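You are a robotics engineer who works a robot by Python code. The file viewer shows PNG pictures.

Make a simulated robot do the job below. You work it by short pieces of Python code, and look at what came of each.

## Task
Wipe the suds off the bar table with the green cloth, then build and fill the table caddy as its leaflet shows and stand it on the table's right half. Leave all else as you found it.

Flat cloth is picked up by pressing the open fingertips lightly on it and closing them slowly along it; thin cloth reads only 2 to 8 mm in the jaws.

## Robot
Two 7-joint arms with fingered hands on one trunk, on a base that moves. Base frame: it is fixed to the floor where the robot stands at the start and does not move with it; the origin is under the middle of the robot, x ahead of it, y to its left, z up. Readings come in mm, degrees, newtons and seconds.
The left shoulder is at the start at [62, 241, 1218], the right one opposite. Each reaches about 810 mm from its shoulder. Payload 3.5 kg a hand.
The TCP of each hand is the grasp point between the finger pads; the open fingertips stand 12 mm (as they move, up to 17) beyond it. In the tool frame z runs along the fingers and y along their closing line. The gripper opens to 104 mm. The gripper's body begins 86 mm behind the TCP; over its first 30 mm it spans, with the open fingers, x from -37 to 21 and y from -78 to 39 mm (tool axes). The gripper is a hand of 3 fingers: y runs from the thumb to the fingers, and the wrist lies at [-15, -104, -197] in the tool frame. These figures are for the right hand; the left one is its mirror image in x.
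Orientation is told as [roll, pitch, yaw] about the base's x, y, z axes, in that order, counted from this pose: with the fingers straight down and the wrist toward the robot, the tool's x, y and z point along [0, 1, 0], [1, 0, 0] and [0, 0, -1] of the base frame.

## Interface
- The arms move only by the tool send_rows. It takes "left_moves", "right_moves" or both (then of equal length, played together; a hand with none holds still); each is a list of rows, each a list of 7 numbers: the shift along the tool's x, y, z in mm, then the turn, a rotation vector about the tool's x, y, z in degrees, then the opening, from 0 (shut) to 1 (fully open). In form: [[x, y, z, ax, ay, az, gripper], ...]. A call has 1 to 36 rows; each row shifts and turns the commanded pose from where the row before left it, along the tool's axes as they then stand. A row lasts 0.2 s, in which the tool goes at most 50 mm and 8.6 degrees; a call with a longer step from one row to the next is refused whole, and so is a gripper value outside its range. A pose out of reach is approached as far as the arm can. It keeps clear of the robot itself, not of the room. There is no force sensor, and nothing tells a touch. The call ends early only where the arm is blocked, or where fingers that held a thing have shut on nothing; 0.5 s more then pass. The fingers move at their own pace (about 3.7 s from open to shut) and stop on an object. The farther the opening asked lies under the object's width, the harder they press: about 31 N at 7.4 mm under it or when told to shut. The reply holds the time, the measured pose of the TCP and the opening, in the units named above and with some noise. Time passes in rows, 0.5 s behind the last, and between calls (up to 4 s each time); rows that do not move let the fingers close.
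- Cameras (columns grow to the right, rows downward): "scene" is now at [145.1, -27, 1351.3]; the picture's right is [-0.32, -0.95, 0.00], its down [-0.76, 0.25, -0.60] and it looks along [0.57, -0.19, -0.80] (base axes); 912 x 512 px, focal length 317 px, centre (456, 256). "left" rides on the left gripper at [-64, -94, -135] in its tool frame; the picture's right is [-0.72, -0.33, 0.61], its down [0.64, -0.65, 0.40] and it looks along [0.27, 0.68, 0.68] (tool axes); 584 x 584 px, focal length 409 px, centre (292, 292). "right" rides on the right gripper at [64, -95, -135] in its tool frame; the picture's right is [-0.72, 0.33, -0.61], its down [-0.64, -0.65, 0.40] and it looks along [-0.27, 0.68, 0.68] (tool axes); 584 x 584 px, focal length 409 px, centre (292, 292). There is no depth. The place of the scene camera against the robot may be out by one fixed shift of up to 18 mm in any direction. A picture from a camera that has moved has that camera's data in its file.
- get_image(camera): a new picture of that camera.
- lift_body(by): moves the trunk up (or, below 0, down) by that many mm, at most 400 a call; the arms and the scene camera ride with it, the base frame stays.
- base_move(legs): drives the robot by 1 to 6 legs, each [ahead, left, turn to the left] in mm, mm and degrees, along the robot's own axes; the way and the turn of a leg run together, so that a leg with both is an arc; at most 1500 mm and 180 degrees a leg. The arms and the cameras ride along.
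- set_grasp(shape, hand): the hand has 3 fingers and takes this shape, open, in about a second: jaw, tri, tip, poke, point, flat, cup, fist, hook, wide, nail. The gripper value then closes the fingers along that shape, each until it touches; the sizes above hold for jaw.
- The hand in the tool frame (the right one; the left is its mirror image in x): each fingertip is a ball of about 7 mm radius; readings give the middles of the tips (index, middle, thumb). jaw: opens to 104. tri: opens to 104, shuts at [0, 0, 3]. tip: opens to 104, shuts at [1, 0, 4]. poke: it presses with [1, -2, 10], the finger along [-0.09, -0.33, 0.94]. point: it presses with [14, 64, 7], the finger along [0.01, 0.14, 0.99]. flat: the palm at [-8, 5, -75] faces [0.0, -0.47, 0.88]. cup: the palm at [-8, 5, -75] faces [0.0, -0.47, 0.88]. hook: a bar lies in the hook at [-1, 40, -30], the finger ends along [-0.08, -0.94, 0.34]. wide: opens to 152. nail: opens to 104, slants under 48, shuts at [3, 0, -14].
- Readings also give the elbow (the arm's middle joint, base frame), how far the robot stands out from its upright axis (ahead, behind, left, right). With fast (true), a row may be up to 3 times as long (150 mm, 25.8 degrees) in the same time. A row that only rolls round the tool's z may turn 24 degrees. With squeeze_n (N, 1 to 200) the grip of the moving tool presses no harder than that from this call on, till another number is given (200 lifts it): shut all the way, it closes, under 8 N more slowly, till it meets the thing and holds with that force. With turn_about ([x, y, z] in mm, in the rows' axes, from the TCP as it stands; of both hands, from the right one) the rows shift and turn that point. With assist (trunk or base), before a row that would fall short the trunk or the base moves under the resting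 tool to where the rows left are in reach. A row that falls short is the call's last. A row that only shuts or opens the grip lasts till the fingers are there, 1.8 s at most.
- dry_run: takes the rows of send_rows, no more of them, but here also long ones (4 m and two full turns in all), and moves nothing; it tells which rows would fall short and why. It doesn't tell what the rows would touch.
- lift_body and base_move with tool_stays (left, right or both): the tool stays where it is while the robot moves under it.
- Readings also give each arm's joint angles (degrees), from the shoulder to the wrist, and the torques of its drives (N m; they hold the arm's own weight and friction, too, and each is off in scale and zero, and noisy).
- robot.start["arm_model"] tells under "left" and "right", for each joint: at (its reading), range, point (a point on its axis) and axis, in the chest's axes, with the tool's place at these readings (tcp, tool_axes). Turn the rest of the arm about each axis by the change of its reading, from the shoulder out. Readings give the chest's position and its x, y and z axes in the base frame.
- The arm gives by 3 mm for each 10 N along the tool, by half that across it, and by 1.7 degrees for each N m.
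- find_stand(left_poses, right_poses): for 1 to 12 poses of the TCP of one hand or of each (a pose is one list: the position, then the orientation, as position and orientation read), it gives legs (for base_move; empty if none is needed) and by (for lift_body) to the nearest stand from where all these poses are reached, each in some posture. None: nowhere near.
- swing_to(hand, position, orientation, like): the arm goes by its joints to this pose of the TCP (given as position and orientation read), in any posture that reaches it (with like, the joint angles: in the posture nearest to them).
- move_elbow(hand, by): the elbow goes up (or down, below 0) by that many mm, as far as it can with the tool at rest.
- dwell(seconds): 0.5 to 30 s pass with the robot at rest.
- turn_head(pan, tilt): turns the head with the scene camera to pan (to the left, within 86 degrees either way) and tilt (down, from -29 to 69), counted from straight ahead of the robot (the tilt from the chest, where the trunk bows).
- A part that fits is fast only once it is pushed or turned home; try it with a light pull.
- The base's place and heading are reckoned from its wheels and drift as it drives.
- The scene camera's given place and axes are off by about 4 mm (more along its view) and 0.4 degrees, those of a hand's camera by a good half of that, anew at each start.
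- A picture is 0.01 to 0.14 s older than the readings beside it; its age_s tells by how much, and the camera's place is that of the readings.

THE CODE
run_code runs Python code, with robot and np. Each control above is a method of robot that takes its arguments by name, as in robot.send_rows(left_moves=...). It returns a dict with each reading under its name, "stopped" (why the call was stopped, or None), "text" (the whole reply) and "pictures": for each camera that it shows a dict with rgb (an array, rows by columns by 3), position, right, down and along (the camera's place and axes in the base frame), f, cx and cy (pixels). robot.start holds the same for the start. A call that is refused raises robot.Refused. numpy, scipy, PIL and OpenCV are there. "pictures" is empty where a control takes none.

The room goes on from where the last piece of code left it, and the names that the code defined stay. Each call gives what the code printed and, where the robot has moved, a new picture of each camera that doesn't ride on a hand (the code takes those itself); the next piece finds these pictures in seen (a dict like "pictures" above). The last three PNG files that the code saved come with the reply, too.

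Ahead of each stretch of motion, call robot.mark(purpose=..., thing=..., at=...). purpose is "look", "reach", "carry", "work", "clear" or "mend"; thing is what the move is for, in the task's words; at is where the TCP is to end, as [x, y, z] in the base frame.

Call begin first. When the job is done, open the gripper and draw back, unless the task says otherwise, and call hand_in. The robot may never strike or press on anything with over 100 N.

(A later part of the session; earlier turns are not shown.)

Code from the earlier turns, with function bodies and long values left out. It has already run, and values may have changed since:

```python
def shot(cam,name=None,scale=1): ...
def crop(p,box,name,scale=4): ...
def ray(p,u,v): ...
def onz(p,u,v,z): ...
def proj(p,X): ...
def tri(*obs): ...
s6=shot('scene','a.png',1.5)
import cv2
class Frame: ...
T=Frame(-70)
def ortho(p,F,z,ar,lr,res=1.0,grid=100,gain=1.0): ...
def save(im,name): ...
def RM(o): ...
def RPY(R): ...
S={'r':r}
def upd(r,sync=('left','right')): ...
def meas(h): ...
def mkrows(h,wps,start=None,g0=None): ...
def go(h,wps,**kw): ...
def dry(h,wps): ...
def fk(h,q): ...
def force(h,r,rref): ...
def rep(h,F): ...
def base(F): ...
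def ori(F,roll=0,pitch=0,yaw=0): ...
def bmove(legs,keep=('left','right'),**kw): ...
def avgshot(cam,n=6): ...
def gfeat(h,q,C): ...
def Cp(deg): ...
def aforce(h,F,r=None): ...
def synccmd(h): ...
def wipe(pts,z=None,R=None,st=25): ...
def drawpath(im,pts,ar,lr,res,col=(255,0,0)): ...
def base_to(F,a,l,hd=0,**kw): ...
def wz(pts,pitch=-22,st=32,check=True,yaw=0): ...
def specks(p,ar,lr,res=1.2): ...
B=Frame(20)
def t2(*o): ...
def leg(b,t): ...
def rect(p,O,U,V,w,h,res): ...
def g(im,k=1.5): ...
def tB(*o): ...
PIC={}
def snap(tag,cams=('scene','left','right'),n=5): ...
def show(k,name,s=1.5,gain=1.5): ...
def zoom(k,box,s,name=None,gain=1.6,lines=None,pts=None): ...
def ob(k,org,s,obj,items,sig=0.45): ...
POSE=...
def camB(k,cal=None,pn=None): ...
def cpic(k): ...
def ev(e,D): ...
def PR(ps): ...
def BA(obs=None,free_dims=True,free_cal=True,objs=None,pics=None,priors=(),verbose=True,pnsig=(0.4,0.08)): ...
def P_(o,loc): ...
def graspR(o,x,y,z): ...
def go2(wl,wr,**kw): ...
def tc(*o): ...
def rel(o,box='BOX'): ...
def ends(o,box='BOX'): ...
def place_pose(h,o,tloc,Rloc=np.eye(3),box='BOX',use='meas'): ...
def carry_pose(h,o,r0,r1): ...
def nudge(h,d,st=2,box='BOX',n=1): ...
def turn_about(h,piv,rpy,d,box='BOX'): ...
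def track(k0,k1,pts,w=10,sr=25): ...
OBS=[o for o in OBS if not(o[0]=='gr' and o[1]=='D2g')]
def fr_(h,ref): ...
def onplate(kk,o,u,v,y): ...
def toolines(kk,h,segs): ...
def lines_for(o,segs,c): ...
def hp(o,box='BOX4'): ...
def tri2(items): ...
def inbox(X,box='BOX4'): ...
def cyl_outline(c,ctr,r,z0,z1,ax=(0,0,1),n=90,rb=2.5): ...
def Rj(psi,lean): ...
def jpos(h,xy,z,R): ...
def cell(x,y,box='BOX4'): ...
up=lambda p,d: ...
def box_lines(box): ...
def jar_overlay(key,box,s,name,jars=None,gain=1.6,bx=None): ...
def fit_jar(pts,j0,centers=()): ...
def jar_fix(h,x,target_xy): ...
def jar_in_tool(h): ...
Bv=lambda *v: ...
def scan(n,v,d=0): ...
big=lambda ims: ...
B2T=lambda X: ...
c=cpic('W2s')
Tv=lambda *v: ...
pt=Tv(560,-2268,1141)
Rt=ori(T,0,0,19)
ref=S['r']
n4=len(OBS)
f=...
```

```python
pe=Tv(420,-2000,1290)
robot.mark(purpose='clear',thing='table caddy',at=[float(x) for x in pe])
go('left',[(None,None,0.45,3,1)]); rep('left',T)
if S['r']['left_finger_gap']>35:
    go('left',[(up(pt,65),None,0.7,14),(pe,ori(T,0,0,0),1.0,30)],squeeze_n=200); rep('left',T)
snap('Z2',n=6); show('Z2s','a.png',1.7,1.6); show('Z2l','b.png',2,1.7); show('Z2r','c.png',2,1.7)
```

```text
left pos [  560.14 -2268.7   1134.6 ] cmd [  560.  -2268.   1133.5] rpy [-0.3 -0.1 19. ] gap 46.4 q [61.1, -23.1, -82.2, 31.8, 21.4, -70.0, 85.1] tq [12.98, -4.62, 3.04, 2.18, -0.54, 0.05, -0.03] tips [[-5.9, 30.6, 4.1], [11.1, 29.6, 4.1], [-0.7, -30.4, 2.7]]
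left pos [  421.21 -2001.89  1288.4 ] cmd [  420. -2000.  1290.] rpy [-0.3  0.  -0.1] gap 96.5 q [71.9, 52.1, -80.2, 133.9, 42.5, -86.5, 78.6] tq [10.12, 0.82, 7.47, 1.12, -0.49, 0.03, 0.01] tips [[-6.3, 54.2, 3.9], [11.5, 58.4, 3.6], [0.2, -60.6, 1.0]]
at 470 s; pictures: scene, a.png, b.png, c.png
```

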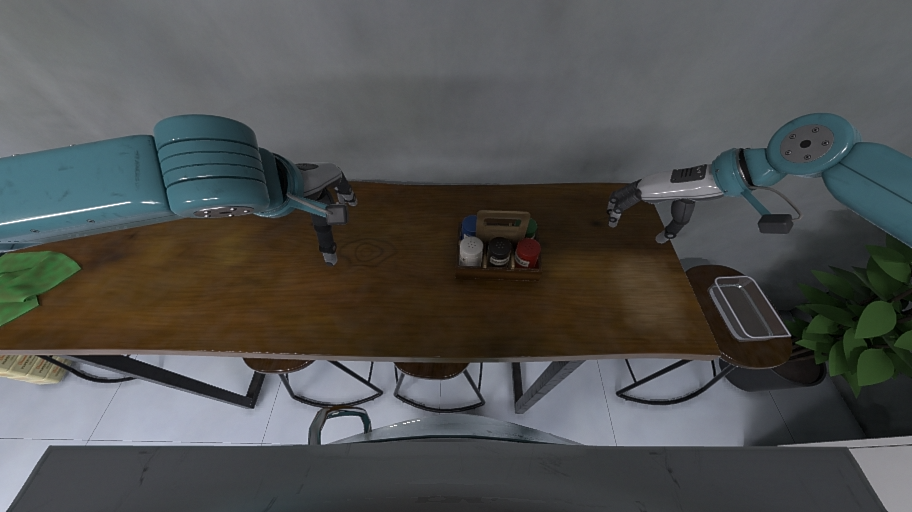

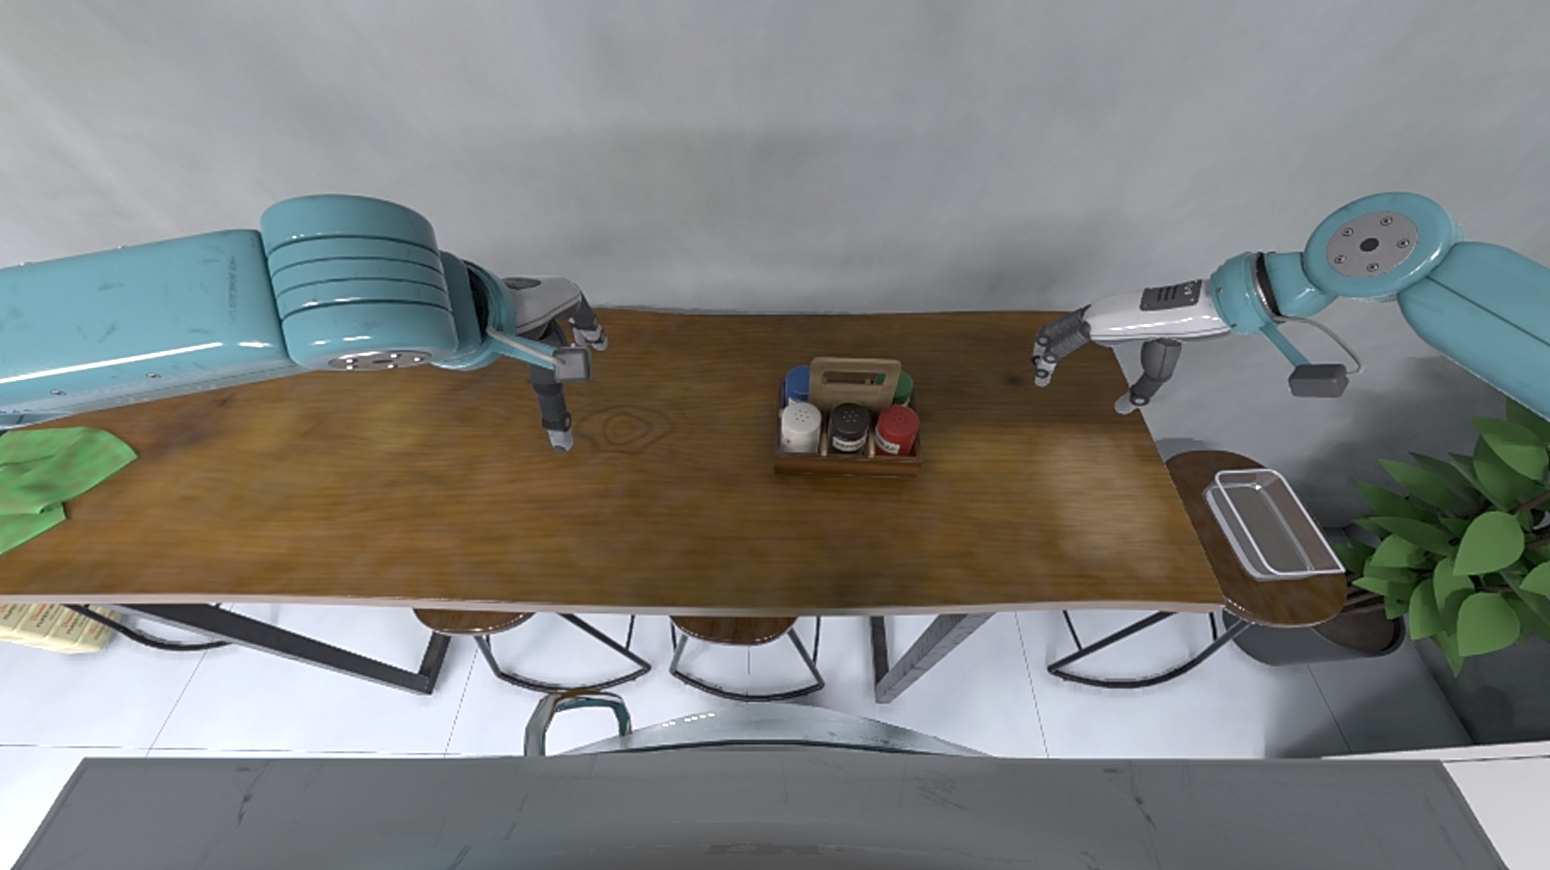

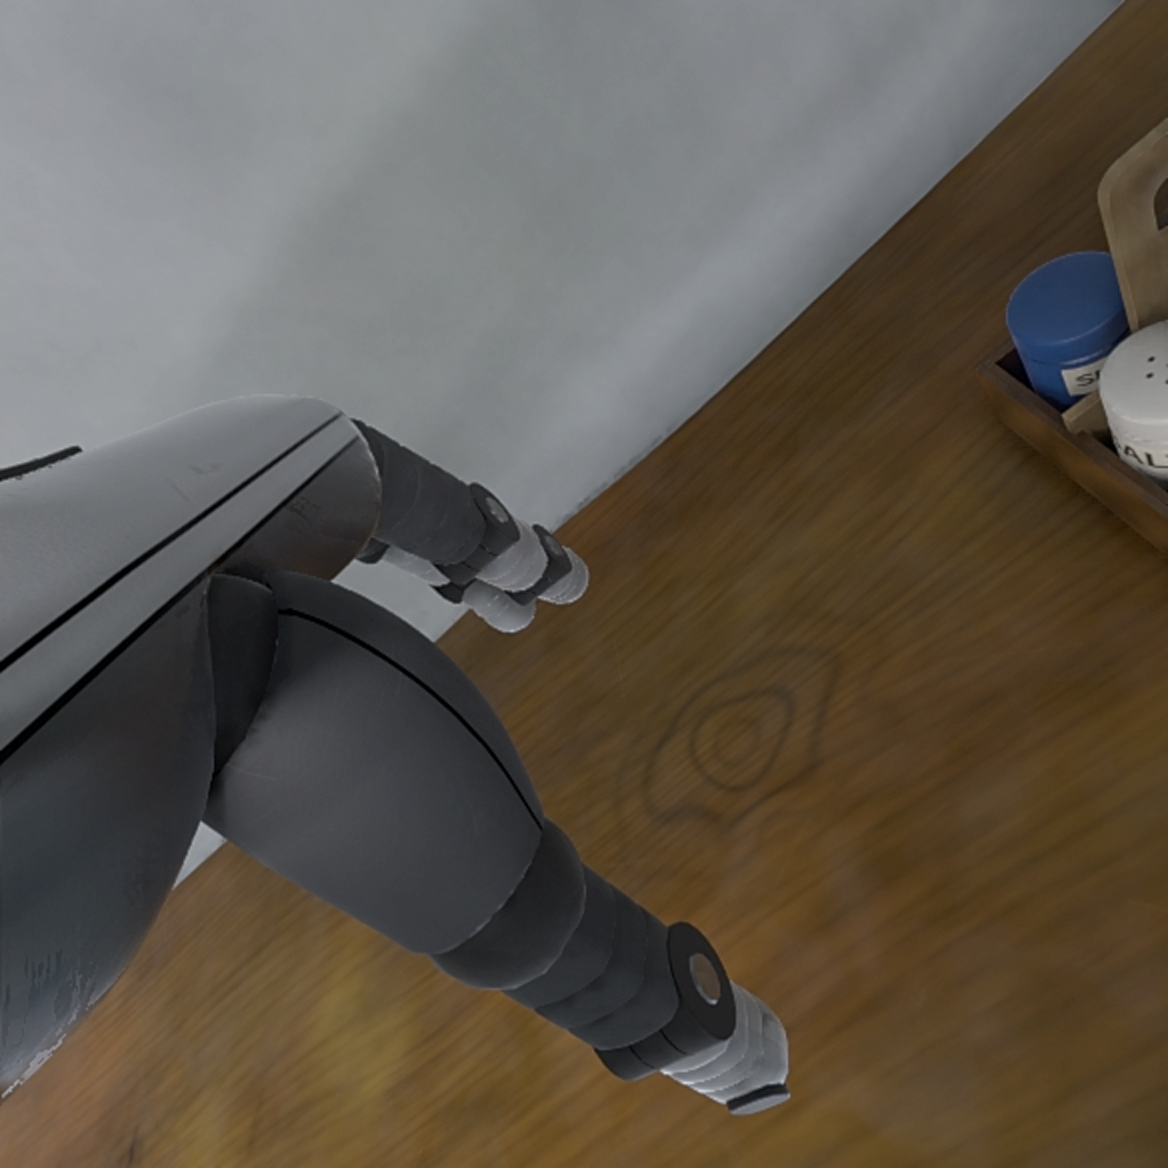

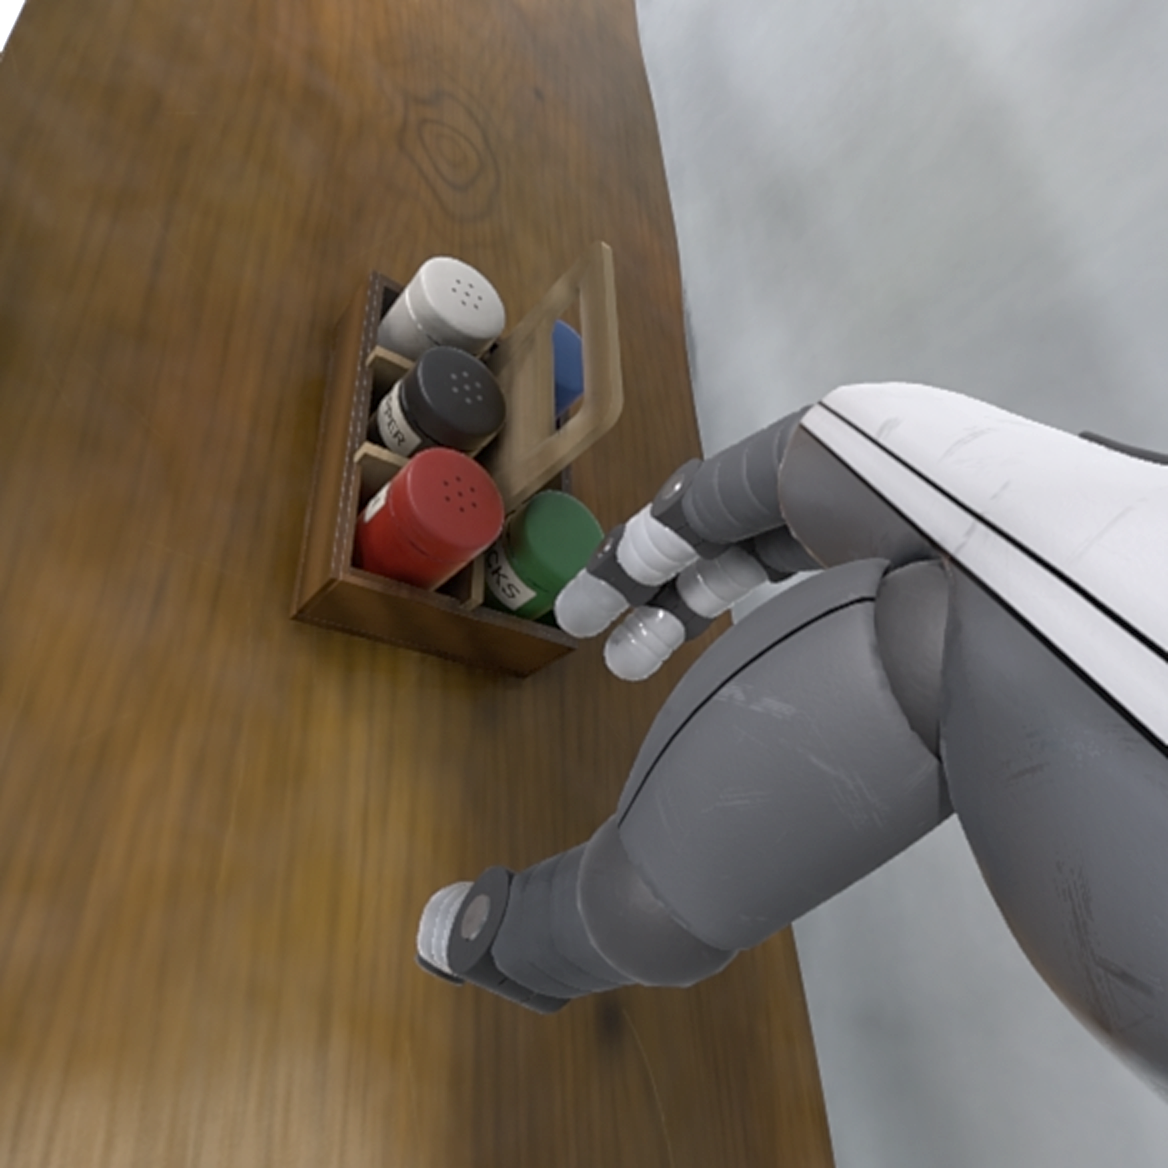

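```python
outs=[]
for nm,p_ in (('start',s6),('now',PIC['V2s'])):
    A,L=np.meshgrid(np.arange(900,250,-1.),np.arange(-850,-1450,-1.),indexing='ij')
    X=np.stack([A,L,np.full_like(A,1005)],-1).reshape(-1,3)@T.R.T
    uv=proj(p_,X).reshape(*A.shape,2).astype(np.float32)-0.5
    im=cv2.remap(p_['rgb'],uv[...,0],uv[...,1],cv2.INTER_CUBIC); f_=im.astype(int)
    m=(f_[...,1]>f_[...,0]*1.2)&(f_[...,1]>f_[...,2]*1.35)
    print(nm,A[m].mean(),L[m].mean(),A[m].min(),A[m].max(),L[m].min(),L[m].max(),m.sum()); outs.append(g(im,1.6))
save(np.hstack(outs),'a.png')
zoom('W2s',(0,160,460,370),3.2,'b.png',2.0); zoom('Z2s',(280,170,740,375),3.2,'c.png',2.0)
```

```text
start 446.32791181432526 -1118.5870636987536 308.0 611.0 -1255.0 -963.0 61053
now 471.8439327049278 -1098.4558951369595 300.0 599.0 -1262.0 -978.0 58667
at 470 s; pictures: a.png, b.png, c.png
```

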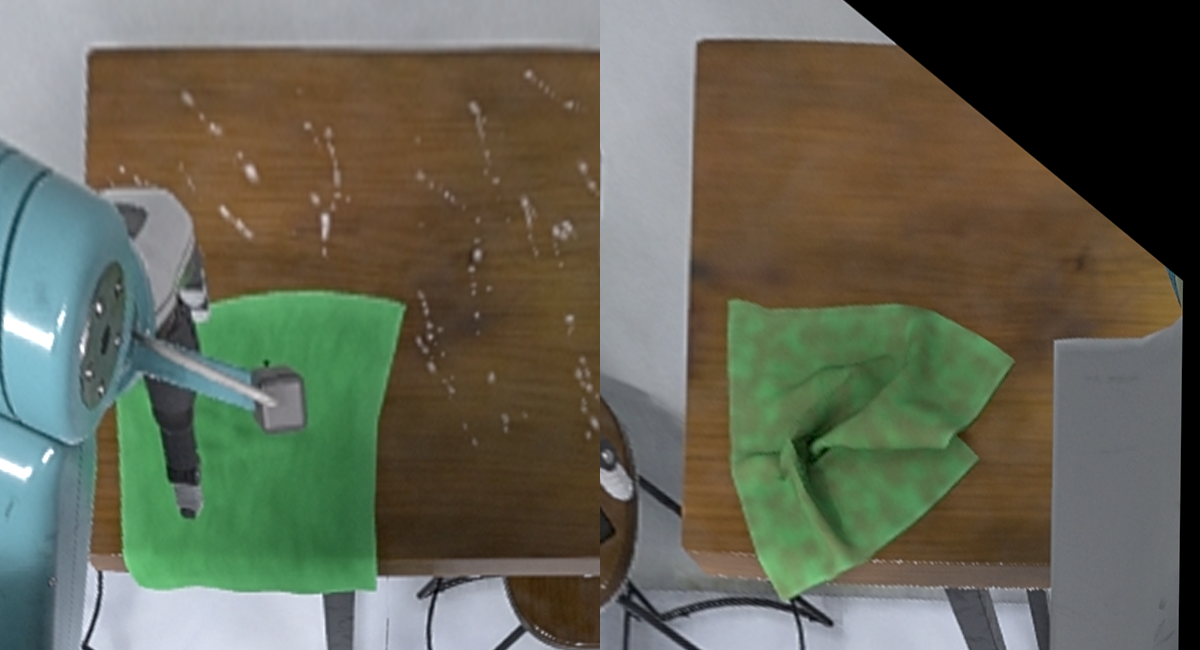

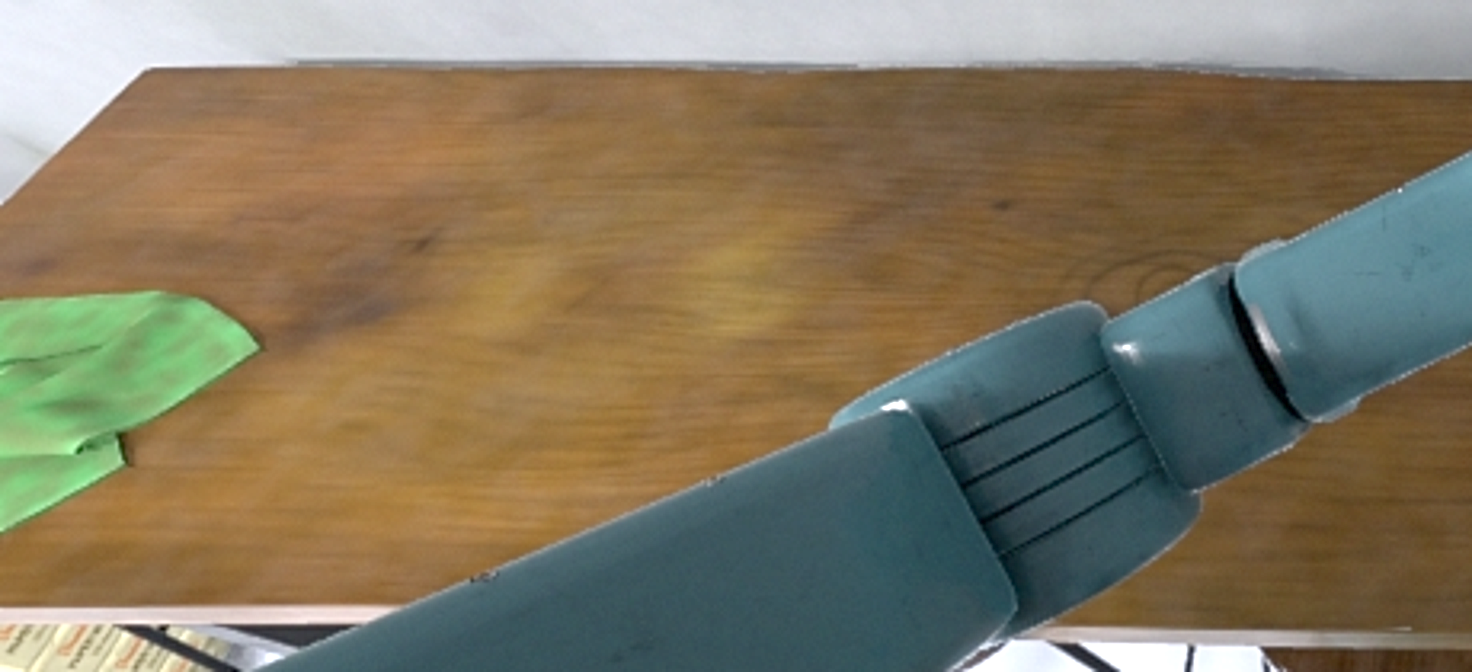

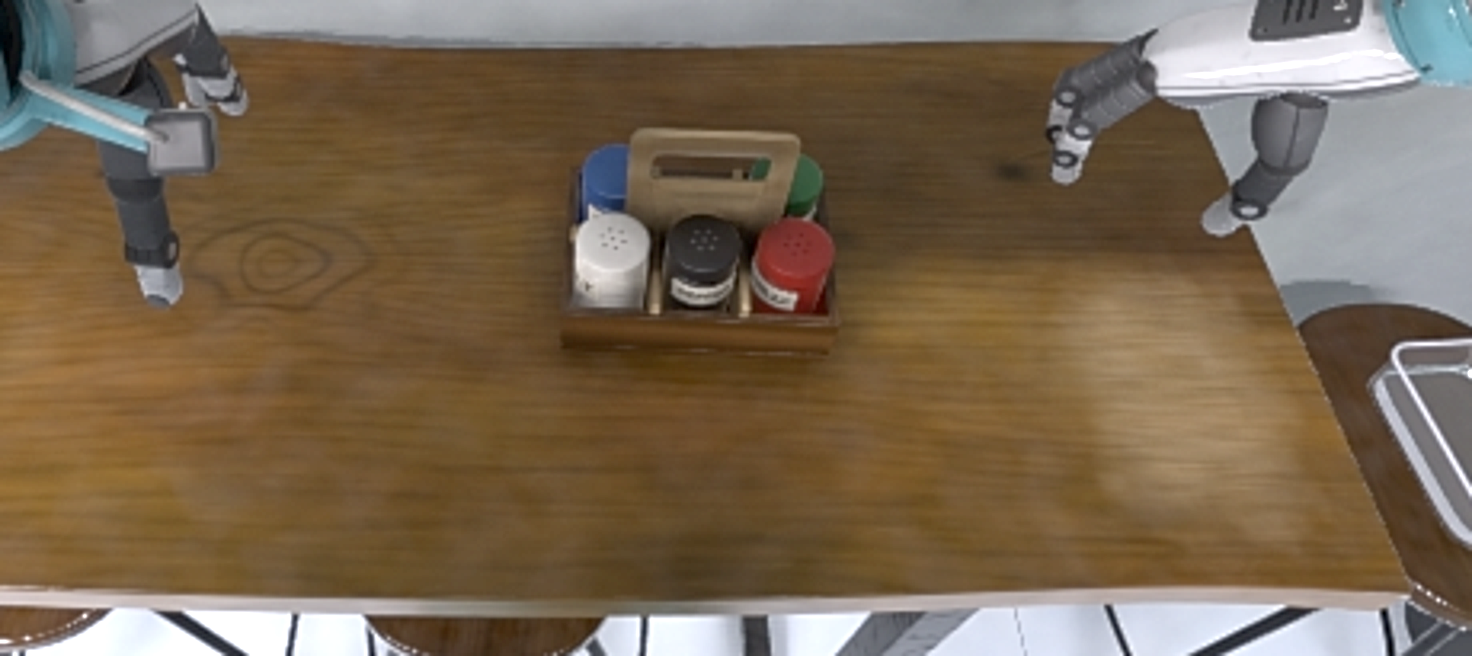

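Request:
hand_in()

```text
Handed in.
```

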